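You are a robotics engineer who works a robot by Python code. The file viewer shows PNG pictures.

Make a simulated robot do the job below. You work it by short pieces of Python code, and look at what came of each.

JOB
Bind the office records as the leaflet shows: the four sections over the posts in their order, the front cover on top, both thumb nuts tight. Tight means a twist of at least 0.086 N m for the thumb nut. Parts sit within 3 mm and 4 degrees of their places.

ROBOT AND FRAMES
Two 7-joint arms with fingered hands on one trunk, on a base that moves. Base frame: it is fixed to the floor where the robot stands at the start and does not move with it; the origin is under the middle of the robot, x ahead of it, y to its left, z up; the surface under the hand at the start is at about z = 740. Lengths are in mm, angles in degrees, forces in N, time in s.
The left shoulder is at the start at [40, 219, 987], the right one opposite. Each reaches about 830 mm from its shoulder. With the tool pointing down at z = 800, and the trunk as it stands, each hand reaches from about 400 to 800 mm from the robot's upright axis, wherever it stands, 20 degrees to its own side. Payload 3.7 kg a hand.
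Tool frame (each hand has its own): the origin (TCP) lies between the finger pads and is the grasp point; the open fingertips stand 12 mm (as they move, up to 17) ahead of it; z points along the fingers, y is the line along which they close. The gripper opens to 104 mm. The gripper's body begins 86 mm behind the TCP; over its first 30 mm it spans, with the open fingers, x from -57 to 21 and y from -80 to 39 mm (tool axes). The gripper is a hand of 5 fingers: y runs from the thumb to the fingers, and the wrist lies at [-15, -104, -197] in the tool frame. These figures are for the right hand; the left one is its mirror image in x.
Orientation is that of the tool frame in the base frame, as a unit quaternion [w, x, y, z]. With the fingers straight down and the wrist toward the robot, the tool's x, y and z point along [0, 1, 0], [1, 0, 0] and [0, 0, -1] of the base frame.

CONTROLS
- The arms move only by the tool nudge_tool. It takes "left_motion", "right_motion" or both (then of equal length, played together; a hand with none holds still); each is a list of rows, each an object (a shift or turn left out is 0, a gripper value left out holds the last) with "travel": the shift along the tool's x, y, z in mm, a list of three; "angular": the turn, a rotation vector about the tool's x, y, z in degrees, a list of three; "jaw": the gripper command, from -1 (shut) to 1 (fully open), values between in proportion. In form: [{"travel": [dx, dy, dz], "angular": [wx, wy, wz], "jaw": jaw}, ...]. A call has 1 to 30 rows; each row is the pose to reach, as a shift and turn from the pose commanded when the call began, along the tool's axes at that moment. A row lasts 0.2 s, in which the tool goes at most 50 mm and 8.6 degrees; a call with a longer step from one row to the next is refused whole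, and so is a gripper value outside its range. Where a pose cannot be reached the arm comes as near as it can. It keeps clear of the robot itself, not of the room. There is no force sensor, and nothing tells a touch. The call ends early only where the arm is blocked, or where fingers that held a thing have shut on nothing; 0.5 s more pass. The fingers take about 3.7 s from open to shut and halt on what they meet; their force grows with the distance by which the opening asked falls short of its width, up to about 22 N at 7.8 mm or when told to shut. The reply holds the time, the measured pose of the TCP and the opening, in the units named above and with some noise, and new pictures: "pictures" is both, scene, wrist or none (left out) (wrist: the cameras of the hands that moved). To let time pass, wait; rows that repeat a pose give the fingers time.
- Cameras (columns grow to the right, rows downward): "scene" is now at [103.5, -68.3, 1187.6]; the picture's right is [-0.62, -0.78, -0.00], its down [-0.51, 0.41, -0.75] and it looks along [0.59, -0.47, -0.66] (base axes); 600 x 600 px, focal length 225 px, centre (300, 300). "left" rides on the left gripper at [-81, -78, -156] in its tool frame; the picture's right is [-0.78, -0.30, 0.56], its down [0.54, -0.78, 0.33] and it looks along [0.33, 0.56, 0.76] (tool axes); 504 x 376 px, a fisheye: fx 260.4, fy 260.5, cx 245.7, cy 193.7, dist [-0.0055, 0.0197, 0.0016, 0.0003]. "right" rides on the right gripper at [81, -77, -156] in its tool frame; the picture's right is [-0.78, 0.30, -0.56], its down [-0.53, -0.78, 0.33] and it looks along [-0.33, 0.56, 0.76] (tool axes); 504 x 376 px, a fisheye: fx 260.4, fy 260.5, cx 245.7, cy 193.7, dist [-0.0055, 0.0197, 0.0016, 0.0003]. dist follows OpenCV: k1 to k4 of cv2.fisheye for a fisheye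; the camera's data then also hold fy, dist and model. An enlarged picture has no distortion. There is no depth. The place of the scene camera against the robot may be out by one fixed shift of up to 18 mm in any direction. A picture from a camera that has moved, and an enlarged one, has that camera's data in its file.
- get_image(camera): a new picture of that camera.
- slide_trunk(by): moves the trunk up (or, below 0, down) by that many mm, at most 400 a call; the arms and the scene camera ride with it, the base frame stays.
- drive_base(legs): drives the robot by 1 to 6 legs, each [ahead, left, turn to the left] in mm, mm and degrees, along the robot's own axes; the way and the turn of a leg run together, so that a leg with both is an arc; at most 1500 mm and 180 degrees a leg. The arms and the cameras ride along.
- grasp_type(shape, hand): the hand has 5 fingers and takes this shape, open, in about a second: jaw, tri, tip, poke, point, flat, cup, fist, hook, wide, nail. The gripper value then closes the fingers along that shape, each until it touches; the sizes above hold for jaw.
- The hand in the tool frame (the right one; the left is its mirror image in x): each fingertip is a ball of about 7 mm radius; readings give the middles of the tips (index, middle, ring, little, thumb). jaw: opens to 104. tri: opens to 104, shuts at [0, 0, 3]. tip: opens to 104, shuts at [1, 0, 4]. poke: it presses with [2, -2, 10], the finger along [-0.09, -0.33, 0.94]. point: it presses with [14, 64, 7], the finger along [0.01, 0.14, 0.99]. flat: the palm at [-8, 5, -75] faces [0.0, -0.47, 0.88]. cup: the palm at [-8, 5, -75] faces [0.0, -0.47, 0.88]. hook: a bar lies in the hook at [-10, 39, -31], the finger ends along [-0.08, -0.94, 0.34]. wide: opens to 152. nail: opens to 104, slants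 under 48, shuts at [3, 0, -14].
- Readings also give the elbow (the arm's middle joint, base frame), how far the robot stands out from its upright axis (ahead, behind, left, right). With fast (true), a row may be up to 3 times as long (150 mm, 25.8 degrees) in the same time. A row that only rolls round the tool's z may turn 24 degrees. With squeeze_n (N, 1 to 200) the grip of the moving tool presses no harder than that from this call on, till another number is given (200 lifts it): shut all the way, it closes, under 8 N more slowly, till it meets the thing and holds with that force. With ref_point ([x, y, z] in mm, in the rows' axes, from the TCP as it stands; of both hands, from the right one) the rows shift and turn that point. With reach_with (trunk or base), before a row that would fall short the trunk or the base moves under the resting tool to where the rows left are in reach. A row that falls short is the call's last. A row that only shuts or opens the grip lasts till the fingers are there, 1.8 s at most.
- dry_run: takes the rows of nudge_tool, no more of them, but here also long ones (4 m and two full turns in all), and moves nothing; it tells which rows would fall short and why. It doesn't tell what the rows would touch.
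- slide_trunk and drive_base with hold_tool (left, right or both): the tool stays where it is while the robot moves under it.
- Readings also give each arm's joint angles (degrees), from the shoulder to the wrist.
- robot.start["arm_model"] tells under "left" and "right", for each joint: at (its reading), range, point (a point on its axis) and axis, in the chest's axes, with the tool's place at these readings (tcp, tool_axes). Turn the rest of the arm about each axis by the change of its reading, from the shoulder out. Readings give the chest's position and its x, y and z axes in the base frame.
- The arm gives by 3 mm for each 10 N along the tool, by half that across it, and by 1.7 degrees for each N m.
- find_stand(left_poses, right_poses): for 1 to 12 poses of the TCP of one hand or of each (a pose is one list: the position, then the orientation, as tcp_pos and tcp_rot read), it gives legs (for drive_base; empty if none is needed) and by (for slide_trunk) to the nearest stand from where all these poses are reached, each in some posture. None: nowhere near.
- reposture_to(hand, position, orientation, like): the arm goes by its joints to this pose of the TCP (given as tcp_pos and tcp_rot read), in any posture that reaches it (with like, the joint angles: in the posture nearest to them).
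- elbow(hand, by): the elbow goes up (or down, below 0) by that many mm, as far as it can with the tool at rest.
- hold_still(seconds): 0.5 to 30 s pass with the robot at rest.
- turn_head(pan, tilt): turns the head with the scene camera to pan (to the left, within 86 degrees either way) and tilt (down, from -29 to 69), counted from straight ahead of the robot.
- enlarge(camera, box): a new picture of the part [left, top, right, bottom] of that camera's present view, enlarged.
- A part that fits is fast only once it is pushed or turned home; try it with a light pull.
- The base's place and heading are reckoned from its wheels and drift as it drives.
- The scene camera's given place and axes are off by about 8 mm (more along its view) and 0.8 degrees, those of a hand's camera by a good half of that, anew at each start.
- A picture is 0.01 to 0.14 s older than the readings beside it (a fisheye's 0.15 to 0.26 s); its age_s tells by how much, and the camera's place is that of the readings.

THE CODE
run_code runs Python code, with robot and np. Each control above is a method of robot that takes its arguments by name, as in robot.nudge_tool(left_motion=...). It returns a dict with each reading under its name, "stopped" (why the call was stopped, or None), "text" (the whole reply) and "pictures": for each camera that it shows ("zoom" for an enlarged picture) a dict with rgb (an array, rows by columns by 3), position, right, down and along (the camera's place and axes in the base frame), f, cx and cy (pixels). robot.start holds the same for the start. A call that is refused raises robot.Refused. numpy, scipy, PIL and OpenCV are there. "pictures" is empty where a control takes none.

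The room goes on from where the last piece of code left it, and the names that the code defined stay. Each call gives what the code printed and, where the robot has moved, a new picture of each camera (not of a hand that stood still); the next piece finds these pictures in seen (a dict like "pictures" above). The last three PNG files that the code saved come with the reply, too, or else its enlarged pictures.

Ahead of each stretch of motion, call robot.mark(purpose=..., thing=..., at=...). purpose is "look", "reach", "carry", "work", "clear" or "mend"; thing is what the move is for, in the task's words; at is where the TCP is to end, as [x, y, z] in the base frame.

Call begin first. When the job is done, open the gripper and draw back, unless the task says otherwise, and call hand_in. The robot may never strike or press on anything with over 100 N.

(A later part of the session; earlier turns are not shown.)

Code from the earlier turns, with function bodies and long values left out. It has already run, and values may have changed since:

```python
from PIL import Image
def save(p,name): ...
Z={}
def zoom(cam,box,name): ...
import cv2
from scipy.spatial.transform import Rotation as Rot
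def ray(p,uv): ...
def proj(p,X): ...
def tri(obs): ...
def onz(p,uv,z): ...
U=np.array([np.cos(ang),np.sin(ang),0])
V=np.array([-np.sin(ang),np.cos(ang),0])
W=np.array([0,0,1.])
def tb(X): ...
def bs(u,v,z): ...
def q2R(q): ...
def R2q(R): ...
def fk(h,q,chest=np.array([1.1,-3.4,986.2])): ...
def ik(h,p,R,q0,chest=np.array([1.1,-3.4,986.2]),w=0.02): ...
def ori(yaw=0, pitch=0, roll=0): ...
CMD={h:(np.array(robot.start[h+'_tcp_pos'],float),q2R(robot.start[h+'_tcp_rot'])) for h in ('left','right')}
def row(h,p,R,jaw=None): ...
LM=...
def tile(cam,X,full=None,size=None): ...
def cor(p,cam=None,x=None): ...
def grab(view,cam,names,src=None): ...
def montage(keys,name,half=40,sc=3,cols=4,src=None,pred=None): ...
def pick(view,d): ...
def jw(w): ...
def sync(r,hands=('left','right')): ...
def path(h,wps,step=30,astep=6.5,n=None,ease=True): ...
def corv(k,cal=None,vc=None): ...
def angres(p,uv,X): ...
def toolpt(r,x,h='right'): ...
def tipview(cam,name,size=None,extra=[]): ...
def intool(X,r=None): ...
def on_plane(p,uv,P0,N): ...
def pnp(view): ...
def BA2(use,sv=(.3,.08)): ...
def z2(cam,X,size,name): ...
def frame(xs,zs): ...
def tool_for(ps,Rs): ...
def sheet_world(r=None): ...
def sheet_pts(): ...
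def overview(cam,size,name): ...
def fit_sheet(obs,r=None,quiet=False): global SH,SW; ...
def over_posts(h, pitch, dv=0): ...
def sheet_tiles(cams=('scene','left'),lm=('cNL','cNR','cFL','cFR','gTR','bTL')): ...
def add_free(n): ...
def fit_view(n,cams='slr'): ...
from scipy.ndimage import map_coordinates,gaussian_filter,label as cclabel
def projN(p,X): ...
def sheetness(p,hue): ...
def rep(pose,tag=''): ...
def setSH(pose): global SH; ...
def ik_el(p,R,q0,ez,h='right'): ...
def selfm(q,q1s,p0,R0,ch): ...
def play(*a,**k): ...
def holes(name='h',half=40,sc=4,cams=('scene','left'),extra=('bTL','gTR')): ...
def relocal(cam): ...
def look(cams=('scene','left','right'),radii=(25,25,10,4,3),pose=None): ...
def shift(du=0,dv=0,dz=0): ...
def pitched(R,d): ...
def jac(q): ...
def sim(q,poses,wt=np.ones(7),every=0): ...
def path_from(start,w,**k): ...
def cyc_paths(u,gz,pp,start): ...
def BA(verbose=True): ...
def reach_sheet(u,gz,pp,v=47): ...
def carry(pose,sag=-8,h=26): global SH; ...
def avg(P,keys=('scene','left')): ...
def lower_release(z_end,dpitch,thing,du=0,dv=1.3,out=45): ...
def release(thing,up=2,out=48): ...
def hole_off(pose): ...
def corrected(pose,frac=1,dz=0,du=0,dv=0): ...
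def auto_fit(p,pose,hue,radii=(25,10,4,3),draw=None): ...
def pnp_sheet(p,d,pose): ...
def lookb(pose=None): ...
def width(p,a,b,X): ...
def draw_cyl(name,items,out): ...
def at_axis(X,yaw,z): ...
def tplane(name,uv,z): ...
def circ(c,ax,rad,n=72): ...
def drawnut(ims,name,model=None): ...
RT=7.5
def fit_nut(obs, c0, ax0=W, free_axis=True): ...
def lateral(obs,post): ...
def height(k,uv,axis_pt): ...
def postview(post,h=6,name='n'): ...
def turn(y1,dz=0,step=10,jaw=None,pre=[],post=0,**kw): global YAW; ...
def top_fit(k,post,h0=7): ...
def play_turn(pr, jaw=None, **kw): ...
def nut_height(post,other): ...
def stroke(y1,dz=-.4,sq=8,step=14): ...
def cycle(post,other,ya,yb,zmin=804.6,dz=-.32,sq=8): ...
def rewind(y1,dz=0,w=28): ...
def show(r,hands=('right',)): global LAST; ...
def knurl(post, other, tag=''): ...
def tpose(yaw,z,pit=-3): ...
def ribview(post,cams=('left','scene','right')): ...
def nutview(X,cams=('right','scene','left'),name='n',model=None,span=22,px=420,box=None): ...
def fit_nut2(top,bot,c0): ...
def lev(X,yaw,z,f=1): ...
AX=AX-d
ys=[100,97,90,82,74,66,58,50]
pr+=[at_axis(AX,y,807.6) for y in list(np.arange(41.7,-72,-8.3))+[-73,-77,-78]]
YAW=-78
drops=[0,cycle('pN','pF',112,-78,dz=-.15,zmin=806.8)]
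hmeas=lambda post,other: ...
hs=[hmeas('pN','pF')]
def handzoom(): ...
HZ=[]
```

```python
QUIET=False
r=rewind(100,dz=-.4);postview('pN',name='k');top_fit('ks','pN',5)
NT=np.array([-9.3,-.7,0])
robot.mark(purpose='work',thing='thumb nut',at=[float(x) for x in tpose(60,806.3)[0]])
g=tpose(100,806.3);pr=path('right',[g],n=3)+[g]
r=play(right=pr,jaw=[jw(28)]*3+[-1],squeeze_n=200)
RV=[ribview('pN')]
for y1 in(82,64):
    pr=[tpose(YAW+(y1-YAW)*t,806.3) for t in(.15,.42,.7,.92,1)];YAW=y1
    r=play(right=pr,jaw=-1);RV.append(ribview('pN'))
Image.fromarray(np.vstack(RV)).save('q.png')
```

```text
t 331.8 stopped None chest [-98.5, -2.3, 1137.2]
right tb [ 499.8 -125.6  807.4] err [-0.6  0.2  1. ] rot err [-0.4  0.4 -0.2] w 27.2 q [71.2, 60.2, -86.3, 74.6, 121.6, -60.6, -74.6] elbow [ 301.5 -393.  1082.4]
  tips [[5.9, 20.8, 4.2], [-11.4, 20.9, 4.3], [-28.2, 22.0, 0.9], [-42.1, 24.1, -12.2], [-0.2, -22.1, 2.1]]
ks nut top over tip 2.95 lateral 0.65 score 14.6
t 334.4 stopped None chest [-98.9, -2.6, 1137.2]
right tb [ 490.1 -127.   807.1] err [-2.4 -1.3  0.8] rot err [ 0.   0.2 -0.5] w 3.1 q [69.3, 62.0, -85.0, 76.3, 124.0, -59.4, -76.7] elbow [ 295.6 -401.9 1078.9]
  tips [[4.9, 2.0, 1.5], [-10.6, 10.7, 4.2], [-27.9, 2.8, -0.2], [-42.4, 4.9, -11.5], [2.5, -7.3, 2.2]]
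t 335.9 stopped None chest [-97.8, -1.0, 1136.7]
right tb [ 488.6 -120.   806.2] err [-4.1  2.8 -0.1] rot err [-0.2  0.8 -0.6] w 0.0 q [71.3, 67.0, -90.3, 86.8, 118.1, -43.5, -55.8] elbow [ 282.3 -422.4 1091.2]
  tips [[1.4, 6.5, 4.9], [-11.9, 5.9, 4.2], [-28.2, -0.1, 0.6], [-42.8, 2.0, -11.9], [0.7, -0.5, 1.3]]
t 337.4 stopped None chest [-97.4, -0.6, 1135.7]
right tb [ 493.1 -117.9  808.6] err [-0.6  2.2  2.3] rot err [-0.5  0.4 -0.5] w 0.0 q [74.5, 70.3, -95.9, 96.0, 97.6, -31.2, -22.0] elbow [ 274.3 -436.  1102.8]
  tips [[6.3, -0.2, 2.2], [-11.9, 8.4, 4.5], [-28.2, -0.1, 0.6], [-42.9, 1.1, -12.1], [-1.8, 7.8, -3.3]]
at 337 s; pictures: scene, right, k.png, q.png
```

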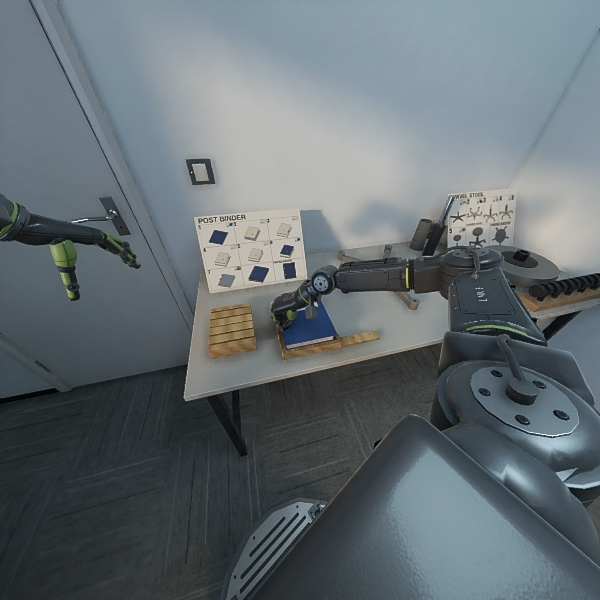

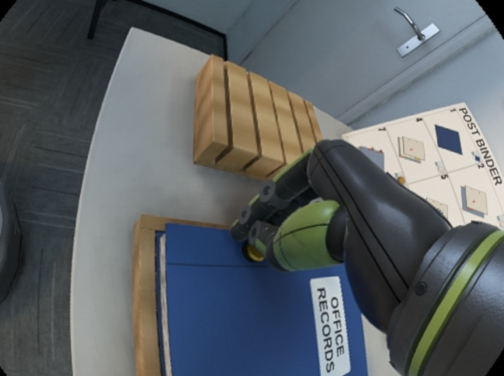

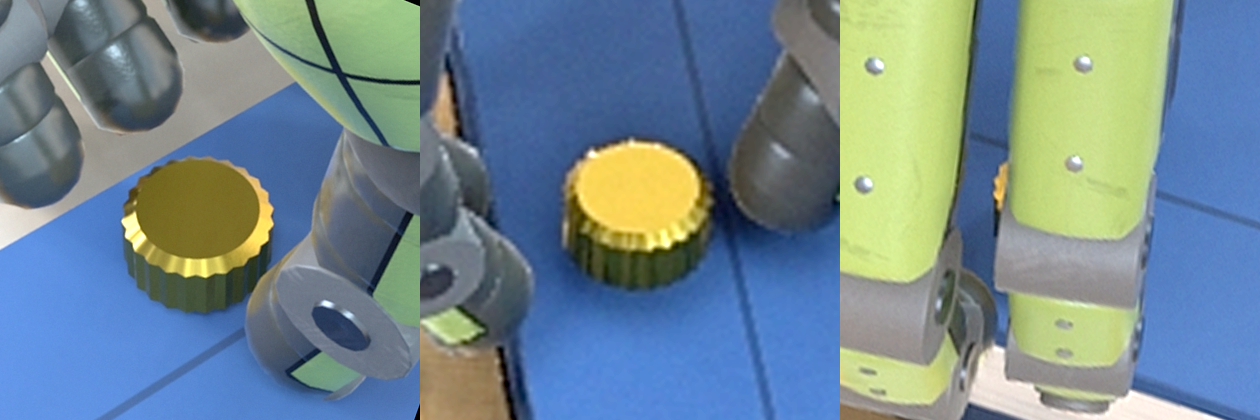

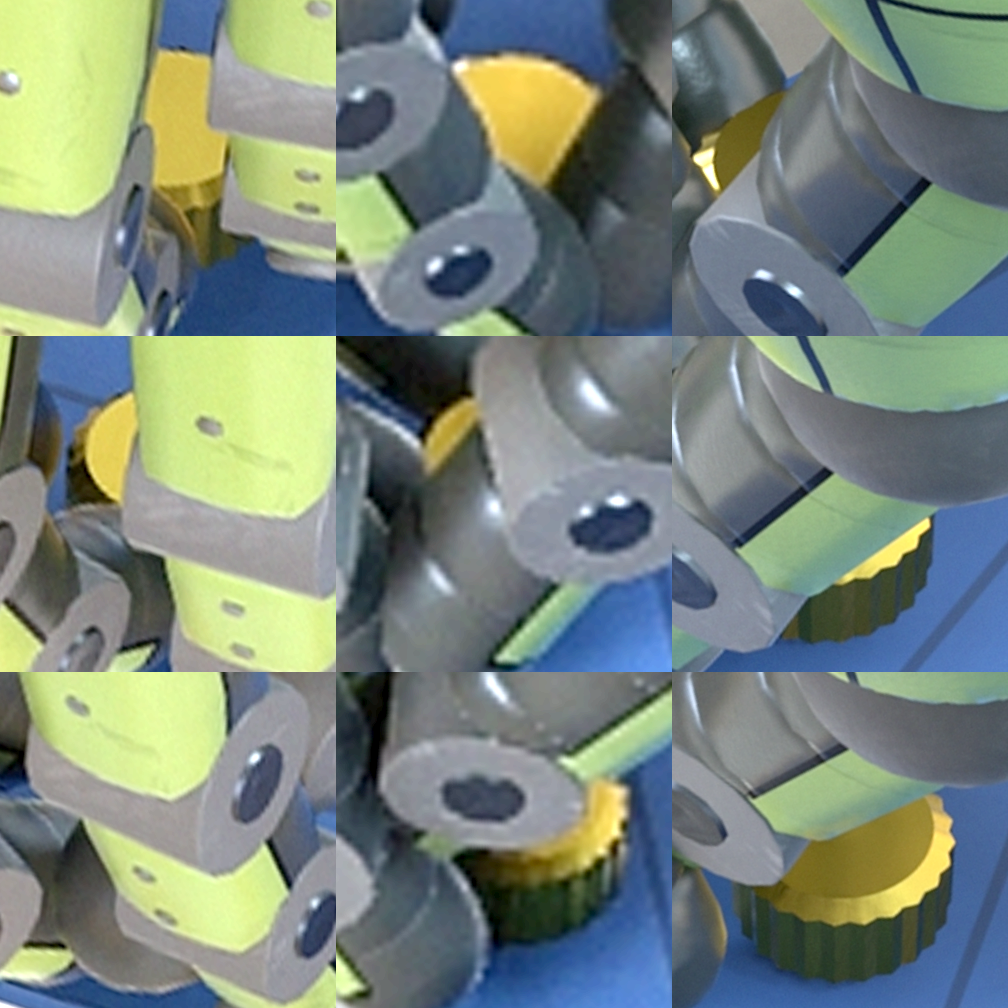

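```python
p,R=CMD['right'];ty=R[:,1].copy();ty[2]=0;tx=R[:,0]
AX=AX+bs(0,-.8,0);NT=np.array([-4.3,-.3,0])
robot.mark(purpose='mend',thing='thumb nut',at=[float(x) for x in tpose(75,806.5)[0]])
pr=[(p+a*ty+b*W,R) for a,b in[(1.5,.7),(4,2),(6.5,4),(8,8),(8,12)]]
r=play(right=pr,jaw=-1,squeeze_n=2)
h=tpose(75,818.5);pr=path('right',[h],n=4)+[h]
r=play(right=pr,jaw=jw(28));assert r['right_grip_width']>22
YAW=75
r=play(right=[tpose(75,z) for z in(815.5,811,808,806.8,806.5)],jaw=jw(28))
postview('pN');top_fit('ns','pN',5);top_fit('nl','pN',5)
Image.fromarray(np.hstack([HZ[0],HZ[2],cv2.resize(handzoom(),(360,360))])).save('hz.png');z2('scene',bs(540,-190,785),90,'a')
```

```text
t 338.8 stopped None chest [-98.9, -2.6, 1136.4]
right tb [ 496.6 -114.4  818.6] err [-0.6 -1.5  0.3] rot err [-0.2  0.4 -0.2] w 0.0 q [75.8, 69.7, -95.3, 95.9, 96.6, -33.2, -20.0] elbow [ 274.5 -436.5 1103.5]
  tips [[6.3, -0.2, 2.2], [-10.7, 8.0, 5.0], [-27.7, 3.9, -0.1], [-43.1, 4.8, -12.3], [-3.8, 4.6, -1.2]]
t 340.3 stopped None chest [-98.7, -2.7, 1136.4]
right tb [ 497.8 -125.5  818.6] err [ 0.1 -1.3  0.1] rot err [-0.1  0.3 -0.2] w 26.0 q [72.8, 69.1, -90.6, 90.3, 111.3, -40.1, -43.7] elbow [ 276.8 -431.4 1099.2]
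  tips [[6.2, 20.9, 4.6], [-11.3, 21.1, 4.0], [-26.7, 21.5, 0.2], [-43.3, 22.8, -12.6], [-0.3, -22.3, 2.3]]
t 341.9 stopped None chest [-99.4, -2.4, 1136.5]
right tb [ 498.6 -124.6  808.8] err [ 0.9 -0.4  2.3] rot err [-0.   0.1 -0. ] w 30.6 q [71.4, 68.5, -90.5, 89.2, 111.6, -39.2, -44.8] elbow [ 274.9 -431.1 1094.4]
  tips [[6.2, 20.5, 3.9], [-11.3, 21.1, 4.0], [-26.7, 21.5, 0.2], [-43.3, 22.8, -12.6], [1.4, -22.7, 2.3]]
ns nut top over tip 3.65 lateral 0.90 score 13.9
nl nut top over tip 5.40 lateral -0.25 score 15.7
at 342 s; pictures: scene, right, n.png, hz.png, a.png
```

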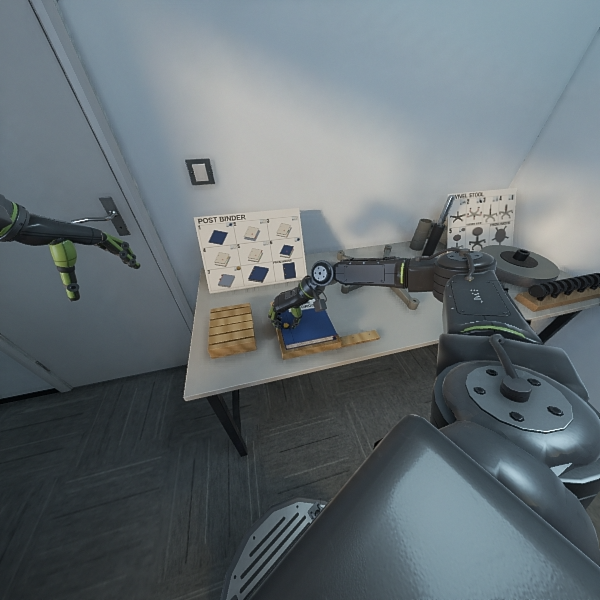

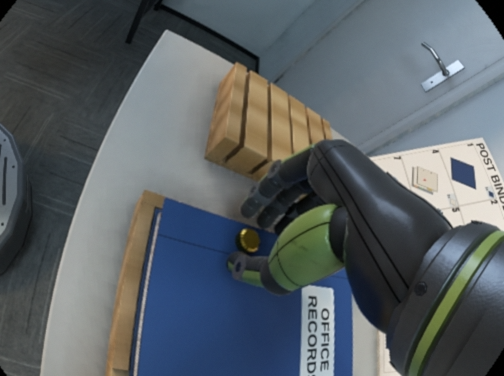

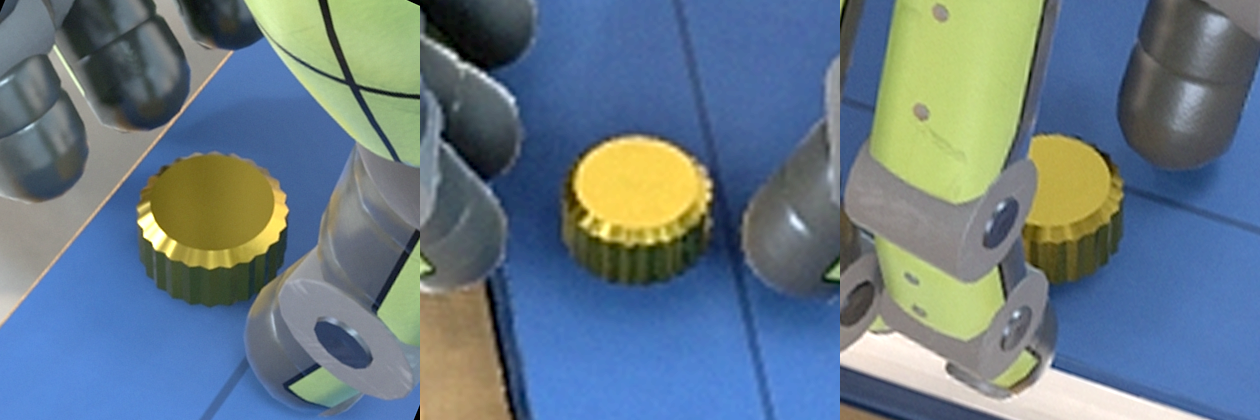

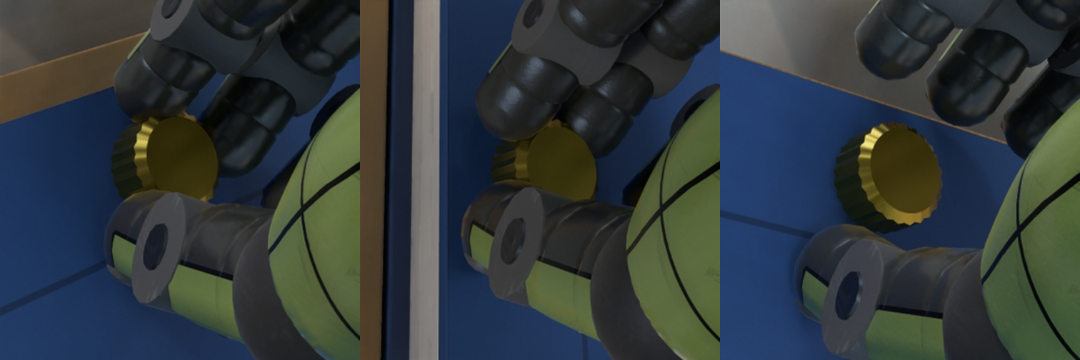

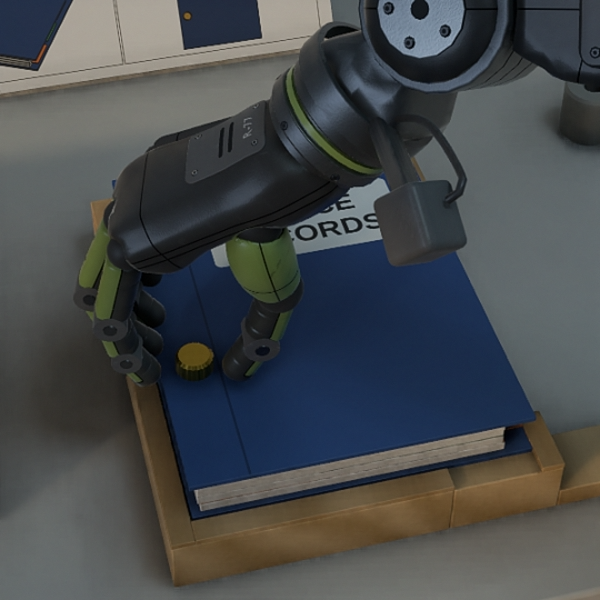

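```python
AX=AX+bs(0,-.7,0)
robot.mark(purpose='work',thing='thumb nut',at=[float(x) for x in tpose(8,806.5)[0]])
g=tpose(75,806.5)
r=play(right=[g,g],jaw=-1,squeeze_n=200)
def both():return np.hstack([ribview('pN',('left','scene')),cv2.resize(np.clip(robot.enlarge(camera='right',box=[225,210,275,260])['pictures']['zoom']['rgb']*2.,0,255).astype(np.uint8),(336,336))])
RV=[both()]
for y1 in(52.5,30):
    pr=[tpose(YAW+(y1-YAW)*t,806.5) for t in(.15,.42,.7,.92,1,1)];YAW=y1
    r=play(right=pr,jaw=-1);RV.append(both())
    if r['right_fingertips'][4][1]>-8:break
Image.fromarray(np.vstack(RV)).save('q.png')
```

```text
t 343.8 stopped None chest [-98.5, -1.0, 1136.6]
right tb [ 494.5 -122.1  806.9] err [-3.2  2.8  0.4] rot err [-0.2  0.5 -0.4] w 5.2 q [71.0, 68.4, -90.5, 89.6, 112.0, -38.8, -45.1] elbow [ 277.5 -430.8 1092.9]
  tips [[0.3, 5.6, 3.2], [-12.3, 8.7, 2.9], [-26.7, 4.1, -0.1], [-42.3, 6.1, -12.1], [7.5, 1.7, -2.1]]
t 345.1 stopped None chest [-97.5, -1.6, 1136.3]
right tb [ 497.1 -119.7  807.4] err [-1.4  3.7  0.9] rot err [-0.2  0.5 -0.4] w 2.8 q [77.6, 70.9, -100.1, 100.1, 78.0, -29.1, 6.1] elbow [ 272.3 -439.5 1108.1]
  tips [[1.5, 7.7, 3.3], [-12.3, 8.7, 2.9], [-26.9, 1.2, -0.2], [-42.9, 4.4, -12.0], [7.9, 3.0, -2.2]]
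at 345 s; pictures: scene, right, q.png
```

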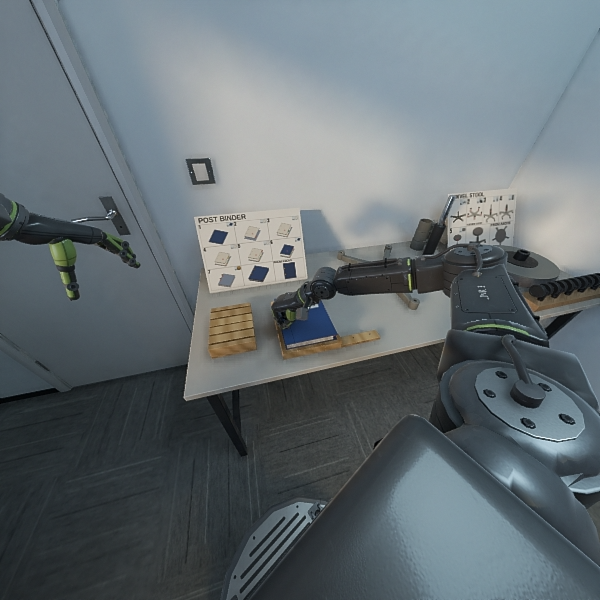

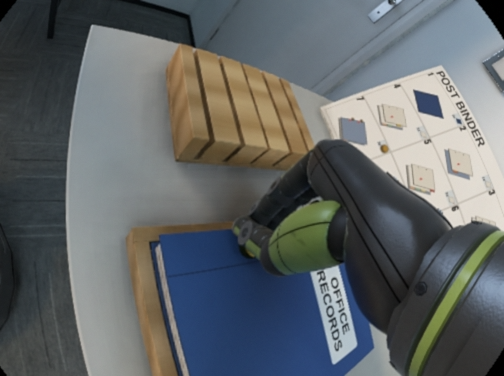

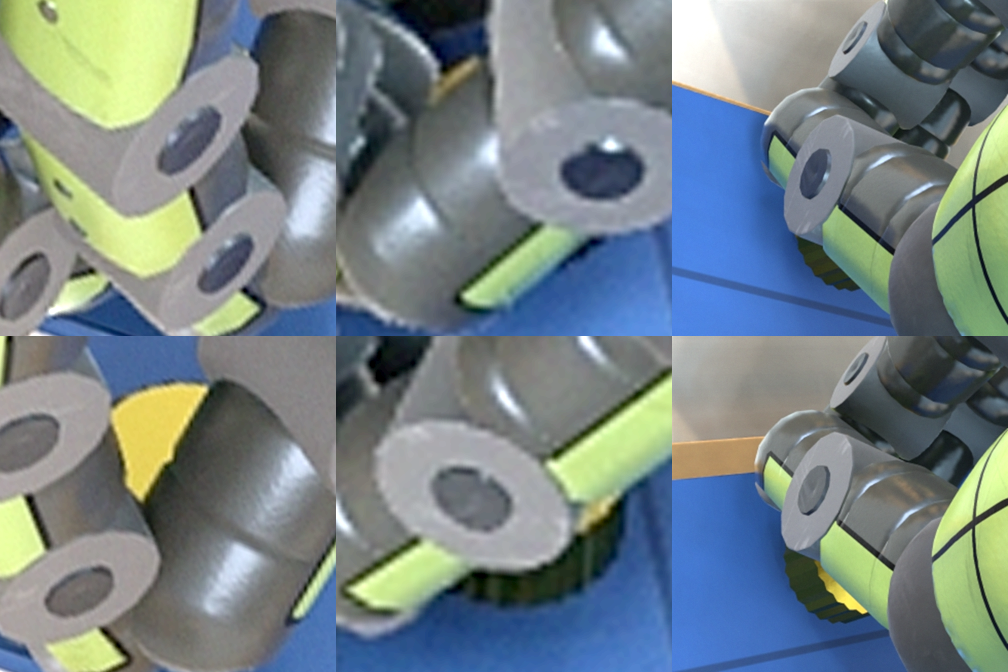

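```python
def ribphase(p,post,ztop=4.3,tag=''):
    g=gaussian_filter(p['rgb'].astype(float),(.8,.8,0));gold=np.clip((g[...,0]-g[...,2])/(g.sum(2)+20)*8+.5,0,1)
    def samp(im,X):q=projN(p,X)-.5;return map_coordinates(im,q[:,::-1].T,order=1)
    def s3(X):return np.array([samp(g[...,c],X) for c in range(3)]).T
    def score(a,b):
        c=LM[post]+bs(a,b,ztop);A,B,I=s3(circ(c,W,RT-.25)),s3(circ(c,W,RT+.35)),s3(circ(c,W,4.));ok=I[:,0]-I[:,2]>20
        if ok.sum()<40:return 0
        m=np.median(I[ok],0);return float((np.exp(-(np.linalg.norm(A-m,axis=1)/45)**2)*np.minimum(np.linalg.norm(A-B,axis=1),35)).mean())
    s=max((score(a,b),a,b) for a in np.arange(-7,7,.4) for b in np.arange(-7,7,.4))
    s=max((score(a,b),a,b) for a in s[1]+np.arange(-.4,.41,.05) for b in s[2]+np.arange(-.4,.41,.05))
    c=LM[post]+bs(s[1],s[2],ztop);h=p['position']-c;az=np.degrees(np.arctan2(h@V,h@U));out=[]
    for nm,th,dep in(('bottom',az+np.arange(-45,30,.5),8.8),('far rim',az+180+np.arange(-60,60,.5),1.7)):
        t=np.radians(th);D=np.cos(t)[:,None]*U+np.sin(t)[:,None]*V
        e=sum(samp(gold,c+r_*D-dep*W) for r_ in np.arange(8,10.5,.1))*.1;e-=np.polyval(np.polyfit(th,e,2),th)
        z=(e*np.exp(1j*24*t)).mean();out.append('%s %.1f (amp %.2f)'%(nm,np.degrees(np.angle(z))/24%15,2*abs(z)))
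    print(tag,'centre',np.round(s[1:],1),'az %.0f'%az,out)
PH={'after 8N':dict(Z['kr']),'after try1':dict(Z['nr'])}
for k,p in PH.items():ribphase(p,'pN',tag=k)
```

```text
after 8N centre [-2.9 -1.5] az -125 ['bottom 1.3 (amp 0.24)', 'far rim 1.0 (amp 0.15)']
after try1 centre [-1.7 -1.3] az -148 ['bottom 0.5 (amp 0.19)', 'far rim 14.4 (amp 0.13)']
at 345 s; pictures: none, as the robot has not moved
```

```python
from PIL import Image
postview('pN')
Image.fromarray(cv2.resize(handzoom(),(540,540))).save('hz.png')
```

```text
at 345 s; pictures: n.png, hz.png
```

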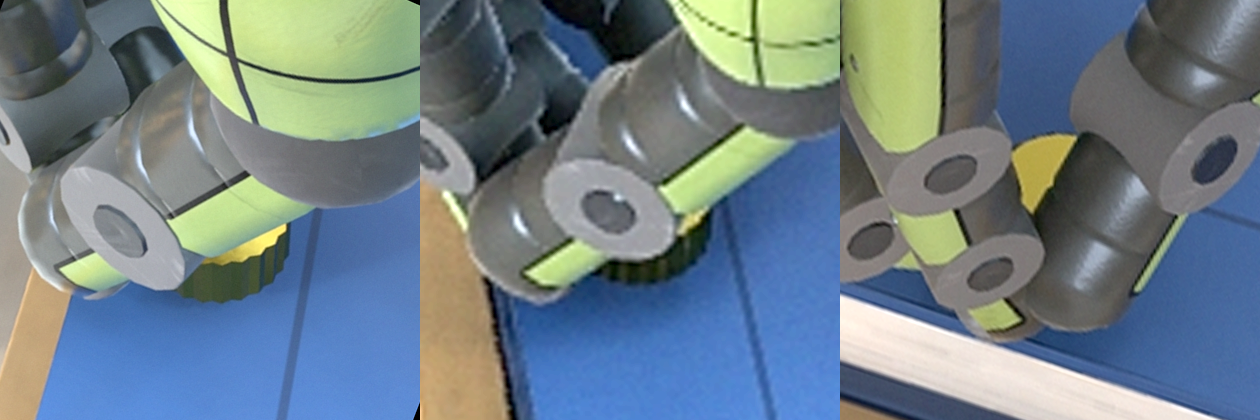

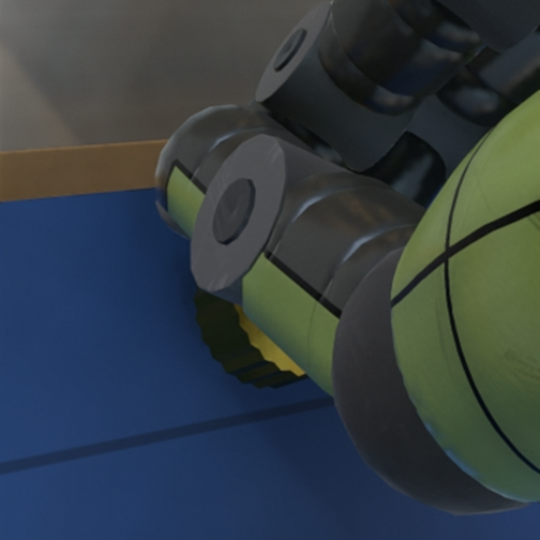

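```python
p,R=CMD['right'];ty=R[:,1].copy();ty[2]=0
NT=np.array([-1.3,.3,0])
robot.mark(purpose='mend',thing='near thumb nut',at=[float(x) for x in tpose(YAW,818.5)[0]])
r=play(right=[(p+a*ty+b*W,R) for a,b in[(1.5,.7),(4,2),(6.5,4),(8,8),(8,12)]],jaw=-1,squeeze_n=2)
print(r['right_fingertips'])
r=play(right=path('right',[tpose(YAW,818.5)],n=3)+[tpose(YAW,818.5)],jaw=jw(28))
print(r['right_fingertips'])
postview('pN')
for k in('nr','ns','nl'):ribphase(Z[k],'pN',tag=k)
Image.fromarray(cv2.resize(handzoom(),(540,540))).save('hz.png')
```

```text
t 346.6 stopped None chest [-99.0, -1.4, 1135.3]
right tb [ 501.  -116.1  817.4] err [-2.4  1.  -1.1] rot err [ 0.2  0.7 -0.2] w 0.7 q [78.6, 70.4, -99.2, 99.9, 78.5, -31.2, 6.5] elbow [ 270.7 -437.2 1110.2]
  tips [[5.8, 5.5, 3.4], [-11.5, 6.3, 3.9], [-27.0, 4.1, 0.5], [-43.3, 6.3, -11.6], [6.2, -4.7, 1.9]]
[[5.8, 5.5, 3.4], [-11.5, 6.3, 3.9], [-27.0, 4.1, 0.5], [-43.3, 6.3, -11.6], [6.2, -4.7, 1.9]]
t 347.6 stopped None chest [-98.6, -2.6, 1135.2]
right tb [ 501.6 -126.6  817.7] err [ 1.1 -0.8 -0.8] rot err [ 0.2  0.3 -0.2] w 29.1 q [78.5, 71.9, -99.1, 100.5, 79.3, -31.1, 4.9] elbow [ 269.8 -442.6 1108.3]
  tips [[6.8, 21.3, 3.8], [-11.0, 21.7, 3.9], [-26.9, 21.3, 0.2], [-43.0, 23.3, -12.8], [-0.1, -22.7, 3.3]]
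[[6.8, 21.3, 3.8], [-11.0, 21.7, 3.9], [-26.9, 21.3, 0.2], [-43.0, 23.3, -12.8], [-0.1, -22.7, 3.3]]
nr centre [-0.7 -0.5] az -169 ['bottom 0.2 (amp 0.17)', 'far rim 13.7 (amp 0.14)']
ns centre [-0.2 -0.6] az 171 ['bottom 6.0 (amp 0.00)', 'far rim 7.0 (amp 0.02)']
nl centre [ 1.7 -1.7] az 113 ['bottom 14.9 (amp 0.14)', 'far rim 14.4 (amp 0.07)']
at 348 s; pictures: scene, right, n.png, hz.png
```

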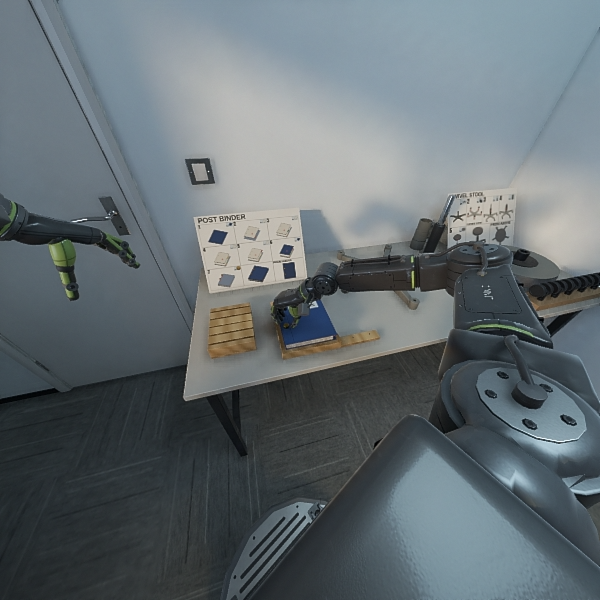

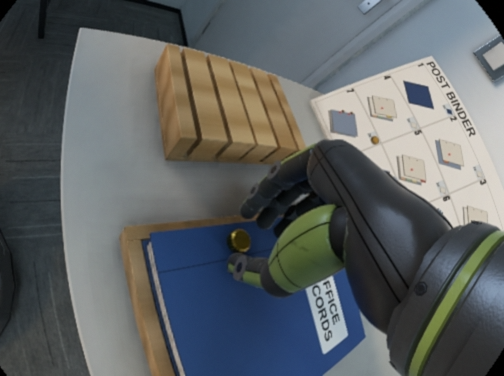

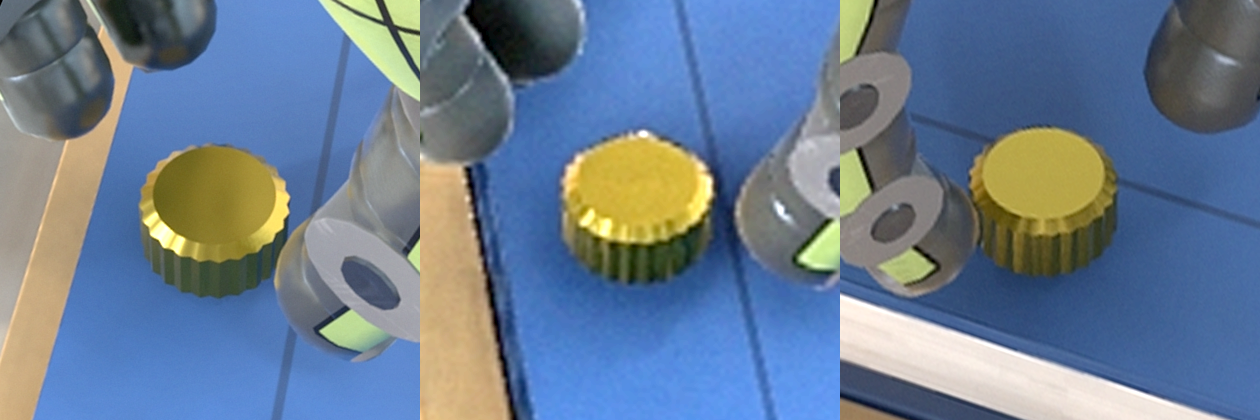

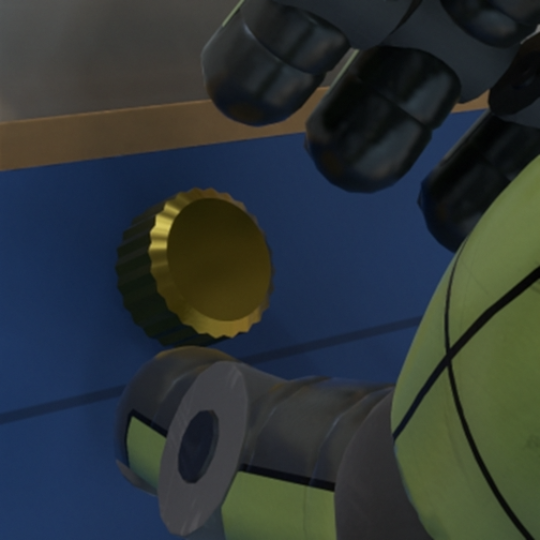

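```python
rr=robot.enlarge(camera='right',box=[210,200,290,280]);pz=rr['pictures']['zoom']
print({k:v for k,v in pz.items() if k!='rgb'},pz['rgb'].shape)
def tool_of(rr):
    q=rr['right_tcp_rot'];return np.array(rr['right_tcp_pos']),Rot.from_quat([q[1],q[2],q[3],q[0]]).as_matrix()
pt,Rt=tool_of(rr)
def ray_tool(px360):
    s=pz['rgb'].shape[0]/360;u,v=np.array(px360)*s
    d=np.array(pz['along'])+(u-pz['cx'])/pz['f']*np.array(pz['right'])+(v-pz['cy'])/pz['f']*np.array(pz['down'])
    return Rt.T@(np.array(pz['position'])-pt),Rt.T@d
for px,z in(((182,160),0.),((182,160),1.5),((146,173),12),((146,173),13.5)):
    o,d=ray_tool(px);print(px,np.round(o+d*(z-o[2])/d[2],1))
print(CMD['right'][1].T@W)
```

```text
{'position': array([ 285.8, -297.5,  969.3]), 'right': array([ 0.6, -0.6,  0.6]), 'down': array([-0.4, -0.8, -0.4]), 'along': array([ 0.7, -0. , -0.7]), 'f': 1557.3, 'cx': 224.2, 'cy': -37.7, 'age_s': 0.232} (504, 504, 3)
Traceback (most recent call last):
  File "code113", line 6, in <module>
    pt,Rt=tool_of(rr)
          ~~~~~~~^^^^
  File "code113", line 5, in tool_of
    q=rr['right_tcp_rot'];return np.array(rr['right_tcp_pos']),Rot.from_quat([q[1],q[2],q[3],q[0]]).as_matrix()
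      ~~^^^^^^^^^^^^^^^^^
KeyError: 'right_tcp_rot'
at 348 s; pictures: 1546_zoom.png
```

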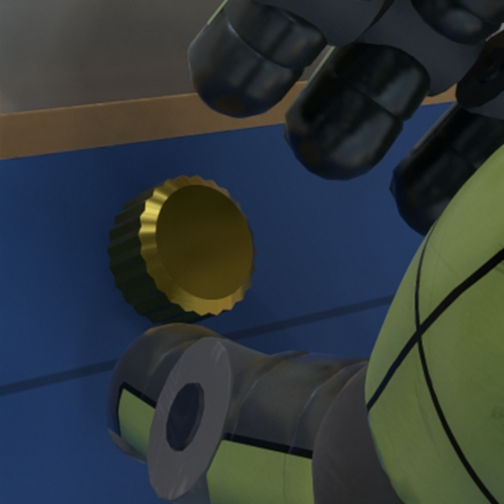

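```python
pt,Rt=tool_of(r)
for px,z in(((182,160),0.),((182,160),1.5),((146,173),12),((146,173),13.5)):
    o,d=ray_tool(px);print(px,np.round(o+d*(z-o[2])/d[2],1))
print(np.round(CMD['right'][1].T@W*12,2))
```

```text
Traceback (most recent call last):
  File "code114", line 4, in <module>
    o,d=ray_tool(px);print(px,np.round(o+d*(z-o[2])/d[2],1))
        ^^^^^^^^
NameError: name 'ray_tool' is not defined
at 348 s; pictures: none, as the robot has not moved
```

```python
def ray_tool(px360):
    s=pz['rgb'].shape[0]/360;u,v=np.array(px360)*s
    d=np.array(pz['along'])+(u-pz['cx'])/pz['f']*np.array(pz['right'])+(v-pz['cy'])/pz['f']*np.array(pz['down'])
    return Rt.T@(np.array(pz['position'])-pt),Rt.T@d
for px,z in(((182,160),0.),((182,160),1.5),((146,173),12),((146,173),13.5)):
    o,d=ray_tool(px);print(px,np.round(o+d*(z-o[2])/d[2],1))
print(np.round(CMD['right'][1].T@W*12,2))
```

```text
(182, 160) [-3.8  4.5  0. ]
(182, 160) [-4.6  5.3  1.5]
(146, 173) [-4.1  4.8 12. ]
(146, 173) [-4.9  5.5 13.5]
[  0.    0.6 -12. ]
at 348 s; pictures: none, as the robot has not moved
```

```python
R=CMD['right'][1];AX=AX+R@np.array([-.8,.8,0])*np.array([1,1,0])
robot.mark(purpose='mend',thing='near thumb nut',at=[float(x) for x in tpose(YAW,806.6)[0]])
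r=play(right=[tpose(YAW,z) for z in(815.5,811,807.8,806.6)],jaw=jw(28))
h0=cv2.resize(handzoom(),(360,360))
def tturn(y1,z=806.6,step=6,pre=0,post=0):
    global YAW
    n=max(2,int(np.ceil(abs(y1-YAW)/step)))
    pr=[tpose(YAW,z)]*pre+[tpose(YAW+(y1-YAW)*(i+1)/n,z) for i in range(n)];pr+=[pr[-1]]*post;YAW=y1
    return pr
robot.mark(purpose='work',thing='near thumb nut',at=[float(x) for x in tpose(28,806.6)[0]])
r=play_turn(tturn(28,pre=1),jaw=-1,squeeze_n=11)
h1=cv2.resize(handzoom(),(360,360))
Image.fromarray(np.clip(np.hstack([h0,h1])*1.6,0,255).astype(np.uint8)).save('hz.png')
postview('pN')
for k in('nr','nl'):ribphase(Z[k],'pN',tag=k)
```

```text
t 348.6 stopped None chest [-98.6, -1.5, 1136.2]
right tb [ 500.5 -126.4  808. ] err [-1.1 -0.8  1.4] rot err [ 0.1  0.4 -0.1] w 29.7 q [77.3, 71.1, -99.3, 99.4, 78.9, -29.8, 4.9] elbow [ 271.6 -439.9 1106.3]
  tips [[6.8, 21.3, 3.8], [-11.0, 21.7, 3.9], [-26.9, 21.3, 0.2], [-43.0, 23.3, -12.8], [0.3, -22.2, 3.7]]
t 351.5 stopped None chest [-100.0, -3.0, 1136.8]
right tb [ 500.3 -126.9  807.9] err [-1.7 -1.7  1.3] rot err [ 0.5  0.2 -0.1] w 5.8 q [71.9, 70.1, -93.6, 107.6, 44.0, -43.8, 55.4] elbow [ 273.3 -438.5 1094.8]
  tips [[6.5, 10.8, 3.9], [-11.6, 9.5, 3.1], [-26.8, 3.6, 1.0], [-43.6, 6.9, -13.2], [-3.9, -13.9, 2.6]]
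nr centre [-0.3 -0.7] az 166 ['bottom 12.2 (amp 0.23)', 'far rim 2.1 (amp 0.12)']
nl centre [ 0.7 -1. ] az 113 ['bottom 12.7 (amp 0.14)', 'far rim 9.3 (amp 0.02)']
at 352 s; pictures: scene, right, hz.png, n.png
```

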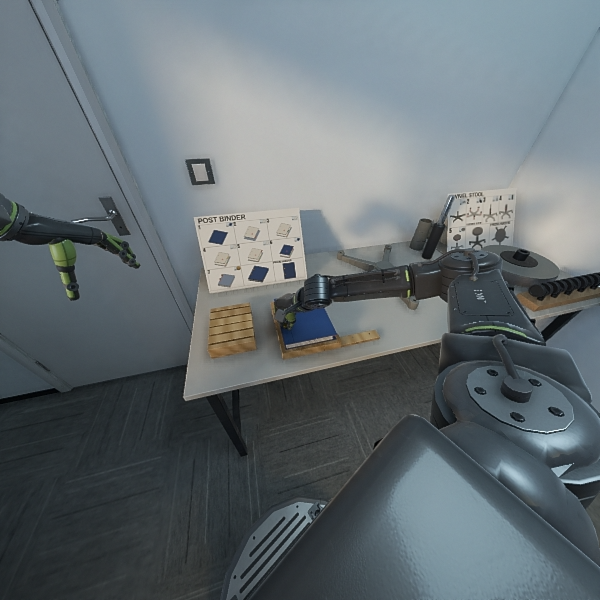

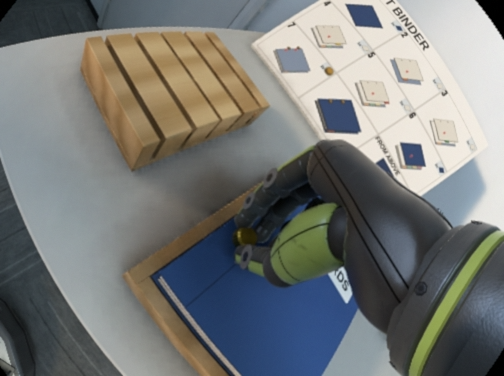

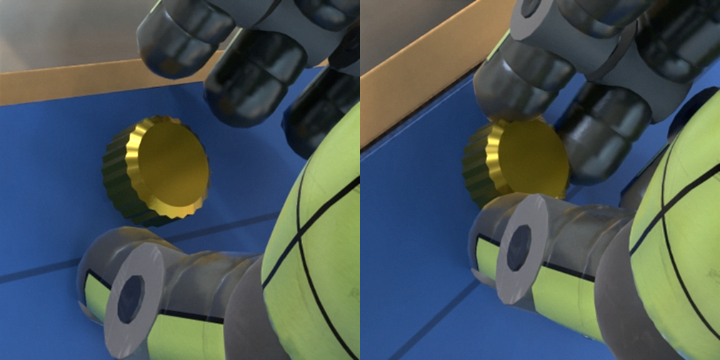

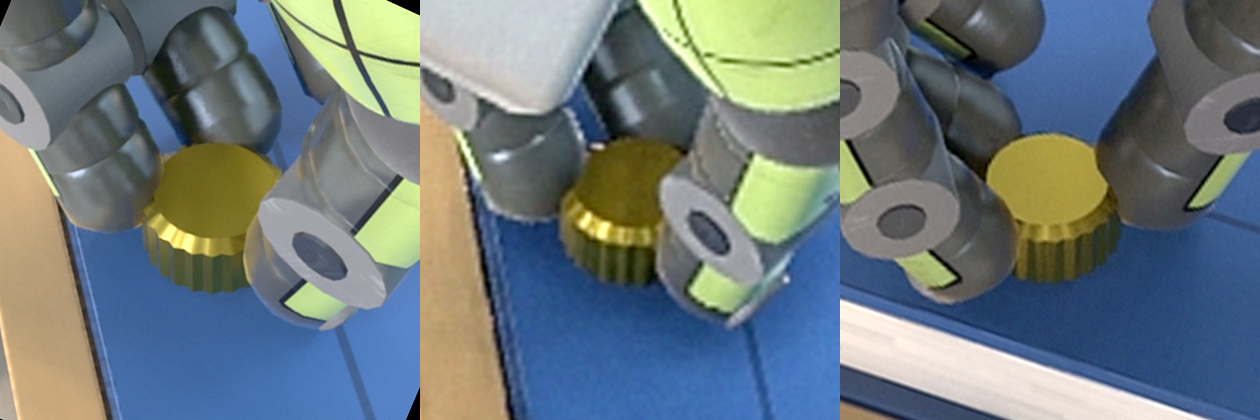

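```python
r=play_turn(tturn(18,pre=0,step=3.5),jaw=-1,squeeze_n=14)
h2=cv2.resize(handzoom(),(360,360))
Image.fromarray(np.clip(np.hstack([h1,h2])*1.6,0,255).astype(np.uint8)).save('hz.png')
postview('pN')
for k in('nr','nl'):ribphase(Z[k],'pN',tag=k)
```

```text
t 352.4 stopped None chest [-99.8, -3.1, 1136.9]
right tb [ 500.4 -127.   807.9] err [-1.8 -2.   1.3] rot err [ 0.2  0.1 -0.6] w 6.3 q [72.1, 68.3, -94.1, 109.6, 37.6, -51.9, 69.3] elbow [ 278.9 -428.6 1093.9]
  tips [[6.3, 11.1, 4.0], [-10.8, 8.2, 4.0], [-26.8, 3.6, 1.0], [-43.6, 6.9, -13.2], [-2.1, -13.4, 2.5]]
nr centre [-0.8 -0.7] az 156 ['bottom 2.3 (amp 0.20)', 'far rim 6.4 (amp 0.19)']
nl centre [ 0.7 -1. ] az 113 ['bottom 5.5 (amp 0.14)', 'far rim 14.1 (amp 0.01)']
at 352 s; pictures: scene, right, hz.png, n.png
```

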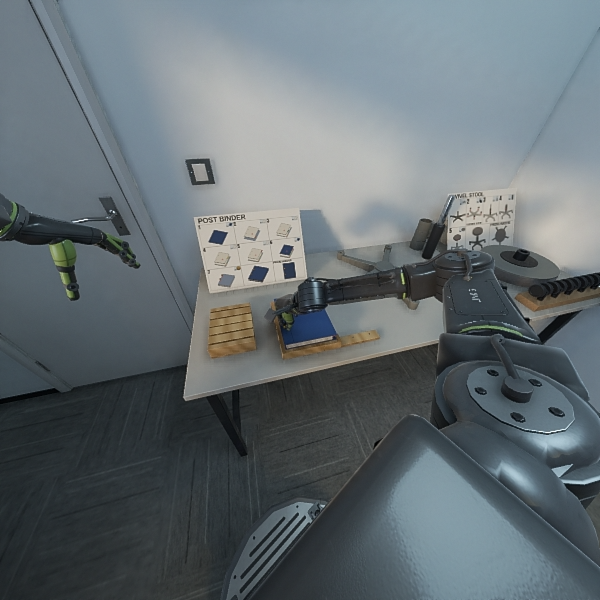

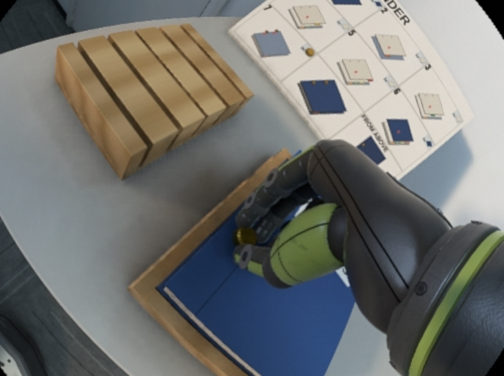

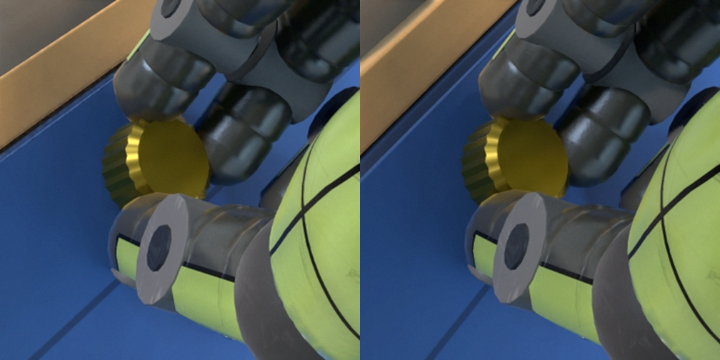

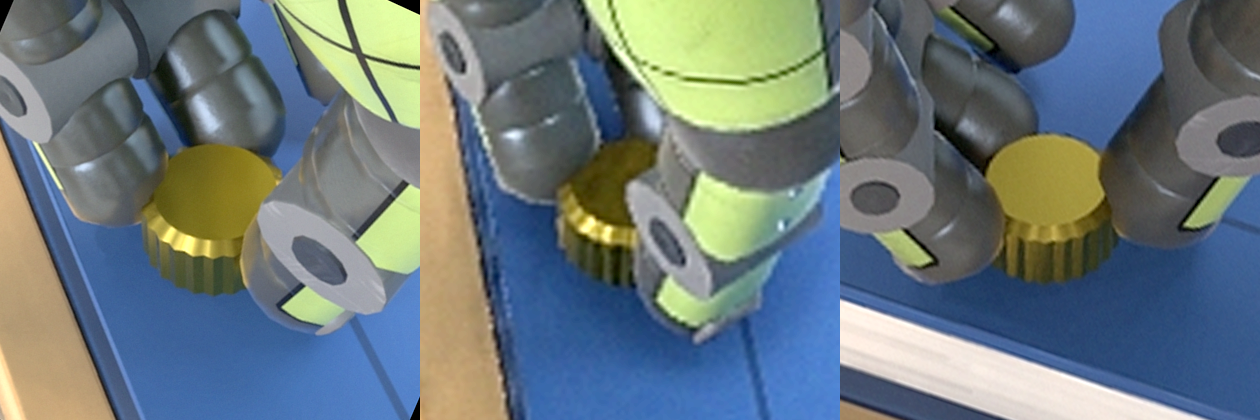

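```python
robot.mark(purpose='work',thing='near thumb nut',at=[float(x) for x in tpose(-19.5,806.6)[0]])
r=play_turn(tturn(-19.5,step=6.5),jaw=-1,squeeze_n=14)
def chk(post='pN'):
    global h1,h2
    h1=h2;h2=cv2.resize(handzoom(),(360,360))
    Image.fromarray(np.clip(np.hstack([h1,h2])*1.6,0,255).astype(np.uint8)).save('hz.png')
    postview(post)
    for k in('nr','nl'):ribphase(Z[k],post,tag=k)
chk()
```

```text
t 354.0 stopped None chest [-100.5, -2.8, 1136.6]
right tb [ 500.6 -127.9  807.3] err [-2.4 -3.1  0.7] rot err [ 0.6  0.1 -0.3] w 7.0 q [70.0, 56.9, -90.0, 107.6, 35.0, -84.7, 103.2] elbow [ 306.9 -378.2 1069.2]
  tips [[5.6, 11.8, 3.7], [-11.4, 6.7, 3.2], [-26.8, 3.6, 1.0], [-43.6, 6.9, -13.2], [-2.3, -13.4, 3.1]]
nr centre [ 0.8 -1.9] az 119 ['bottom 5.6 (amp 0.23)', 'far rim 6.6 (amp 0.06)']
nl centre [ 0.6 -0.7] az 113 ['bottom 8.1 (amp 0.14)', 'far rim 4.6 (amp 0.05)']
at 354 s; pictures: scene, right, hz.png, n.png
```

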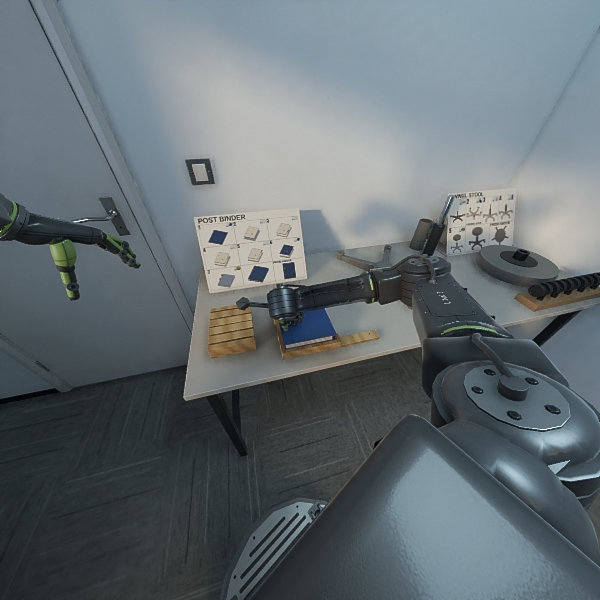

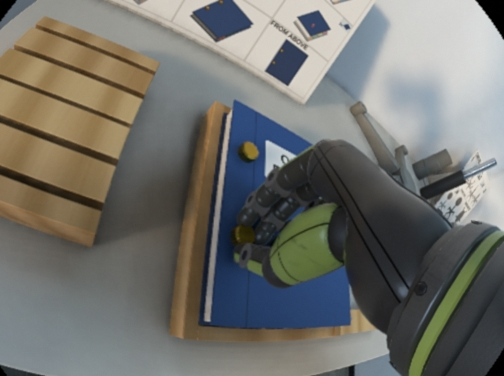

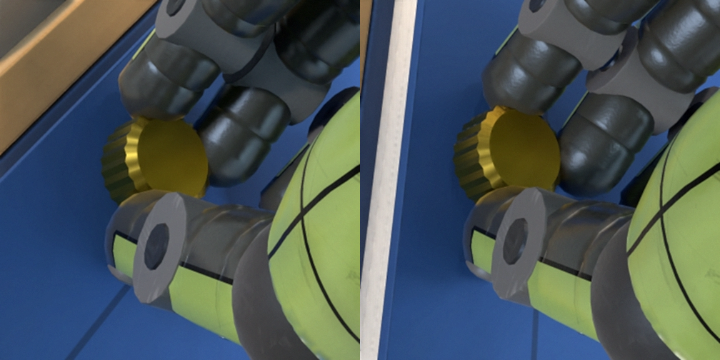

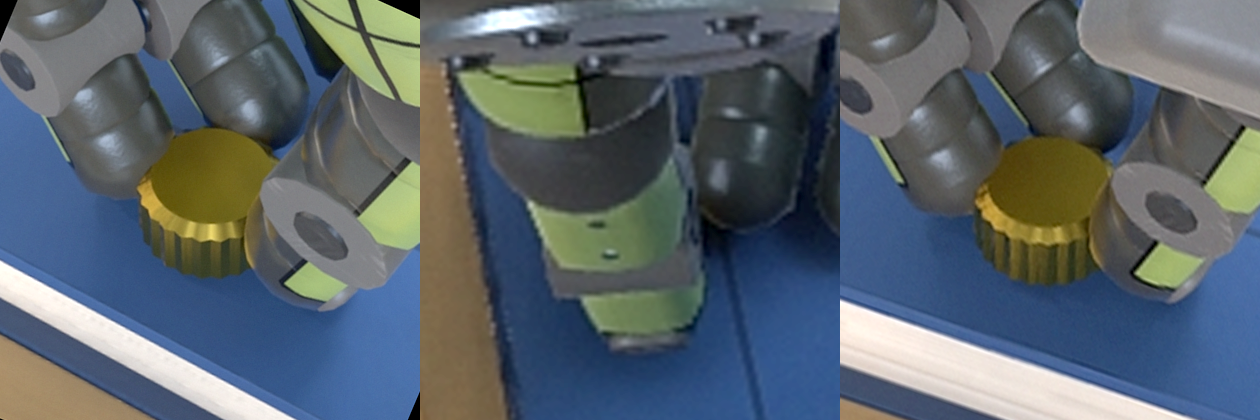

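```python
r=play_turn(tturn(-29.5,step=3.5),jaw=-1,squeeze_n=14)
chk()
```

```text
t 354.8 stopped None chest [-100.4, -2.9, 1136.6]
right tb [ 500.5 -127.5  807.3] err [-2.7 -2.7  0.7] rot err [ 0.6 -0.3 -0.7] w 6.3 q [69.3, 53.3, -88.3, 104.8, 36.7, -92.2, 110.0] elbow [ 317.8 -365.5 1063.6]
  tips [[5.6, 11.8, 3.7], [-11.4, 5.5, 3.5], [-26.8, 3.6, 1.0], [-43.6, 6.9, -13.2], [-3.6, -13.4, 3.2]]
nr centre [ 0.5 -2. ] az 109 ['bottom 5.2 (amp 0.23)', 'far rim 7.4 (amp 0.13)']
nl centre [ 0.6 -0.4] az 113 ['bottom 7.2 (amp 0.13)', 'far rim 14.2 (amp 0.04)']
at 355 s; pictures: scene, right, hz.png, n.png
```

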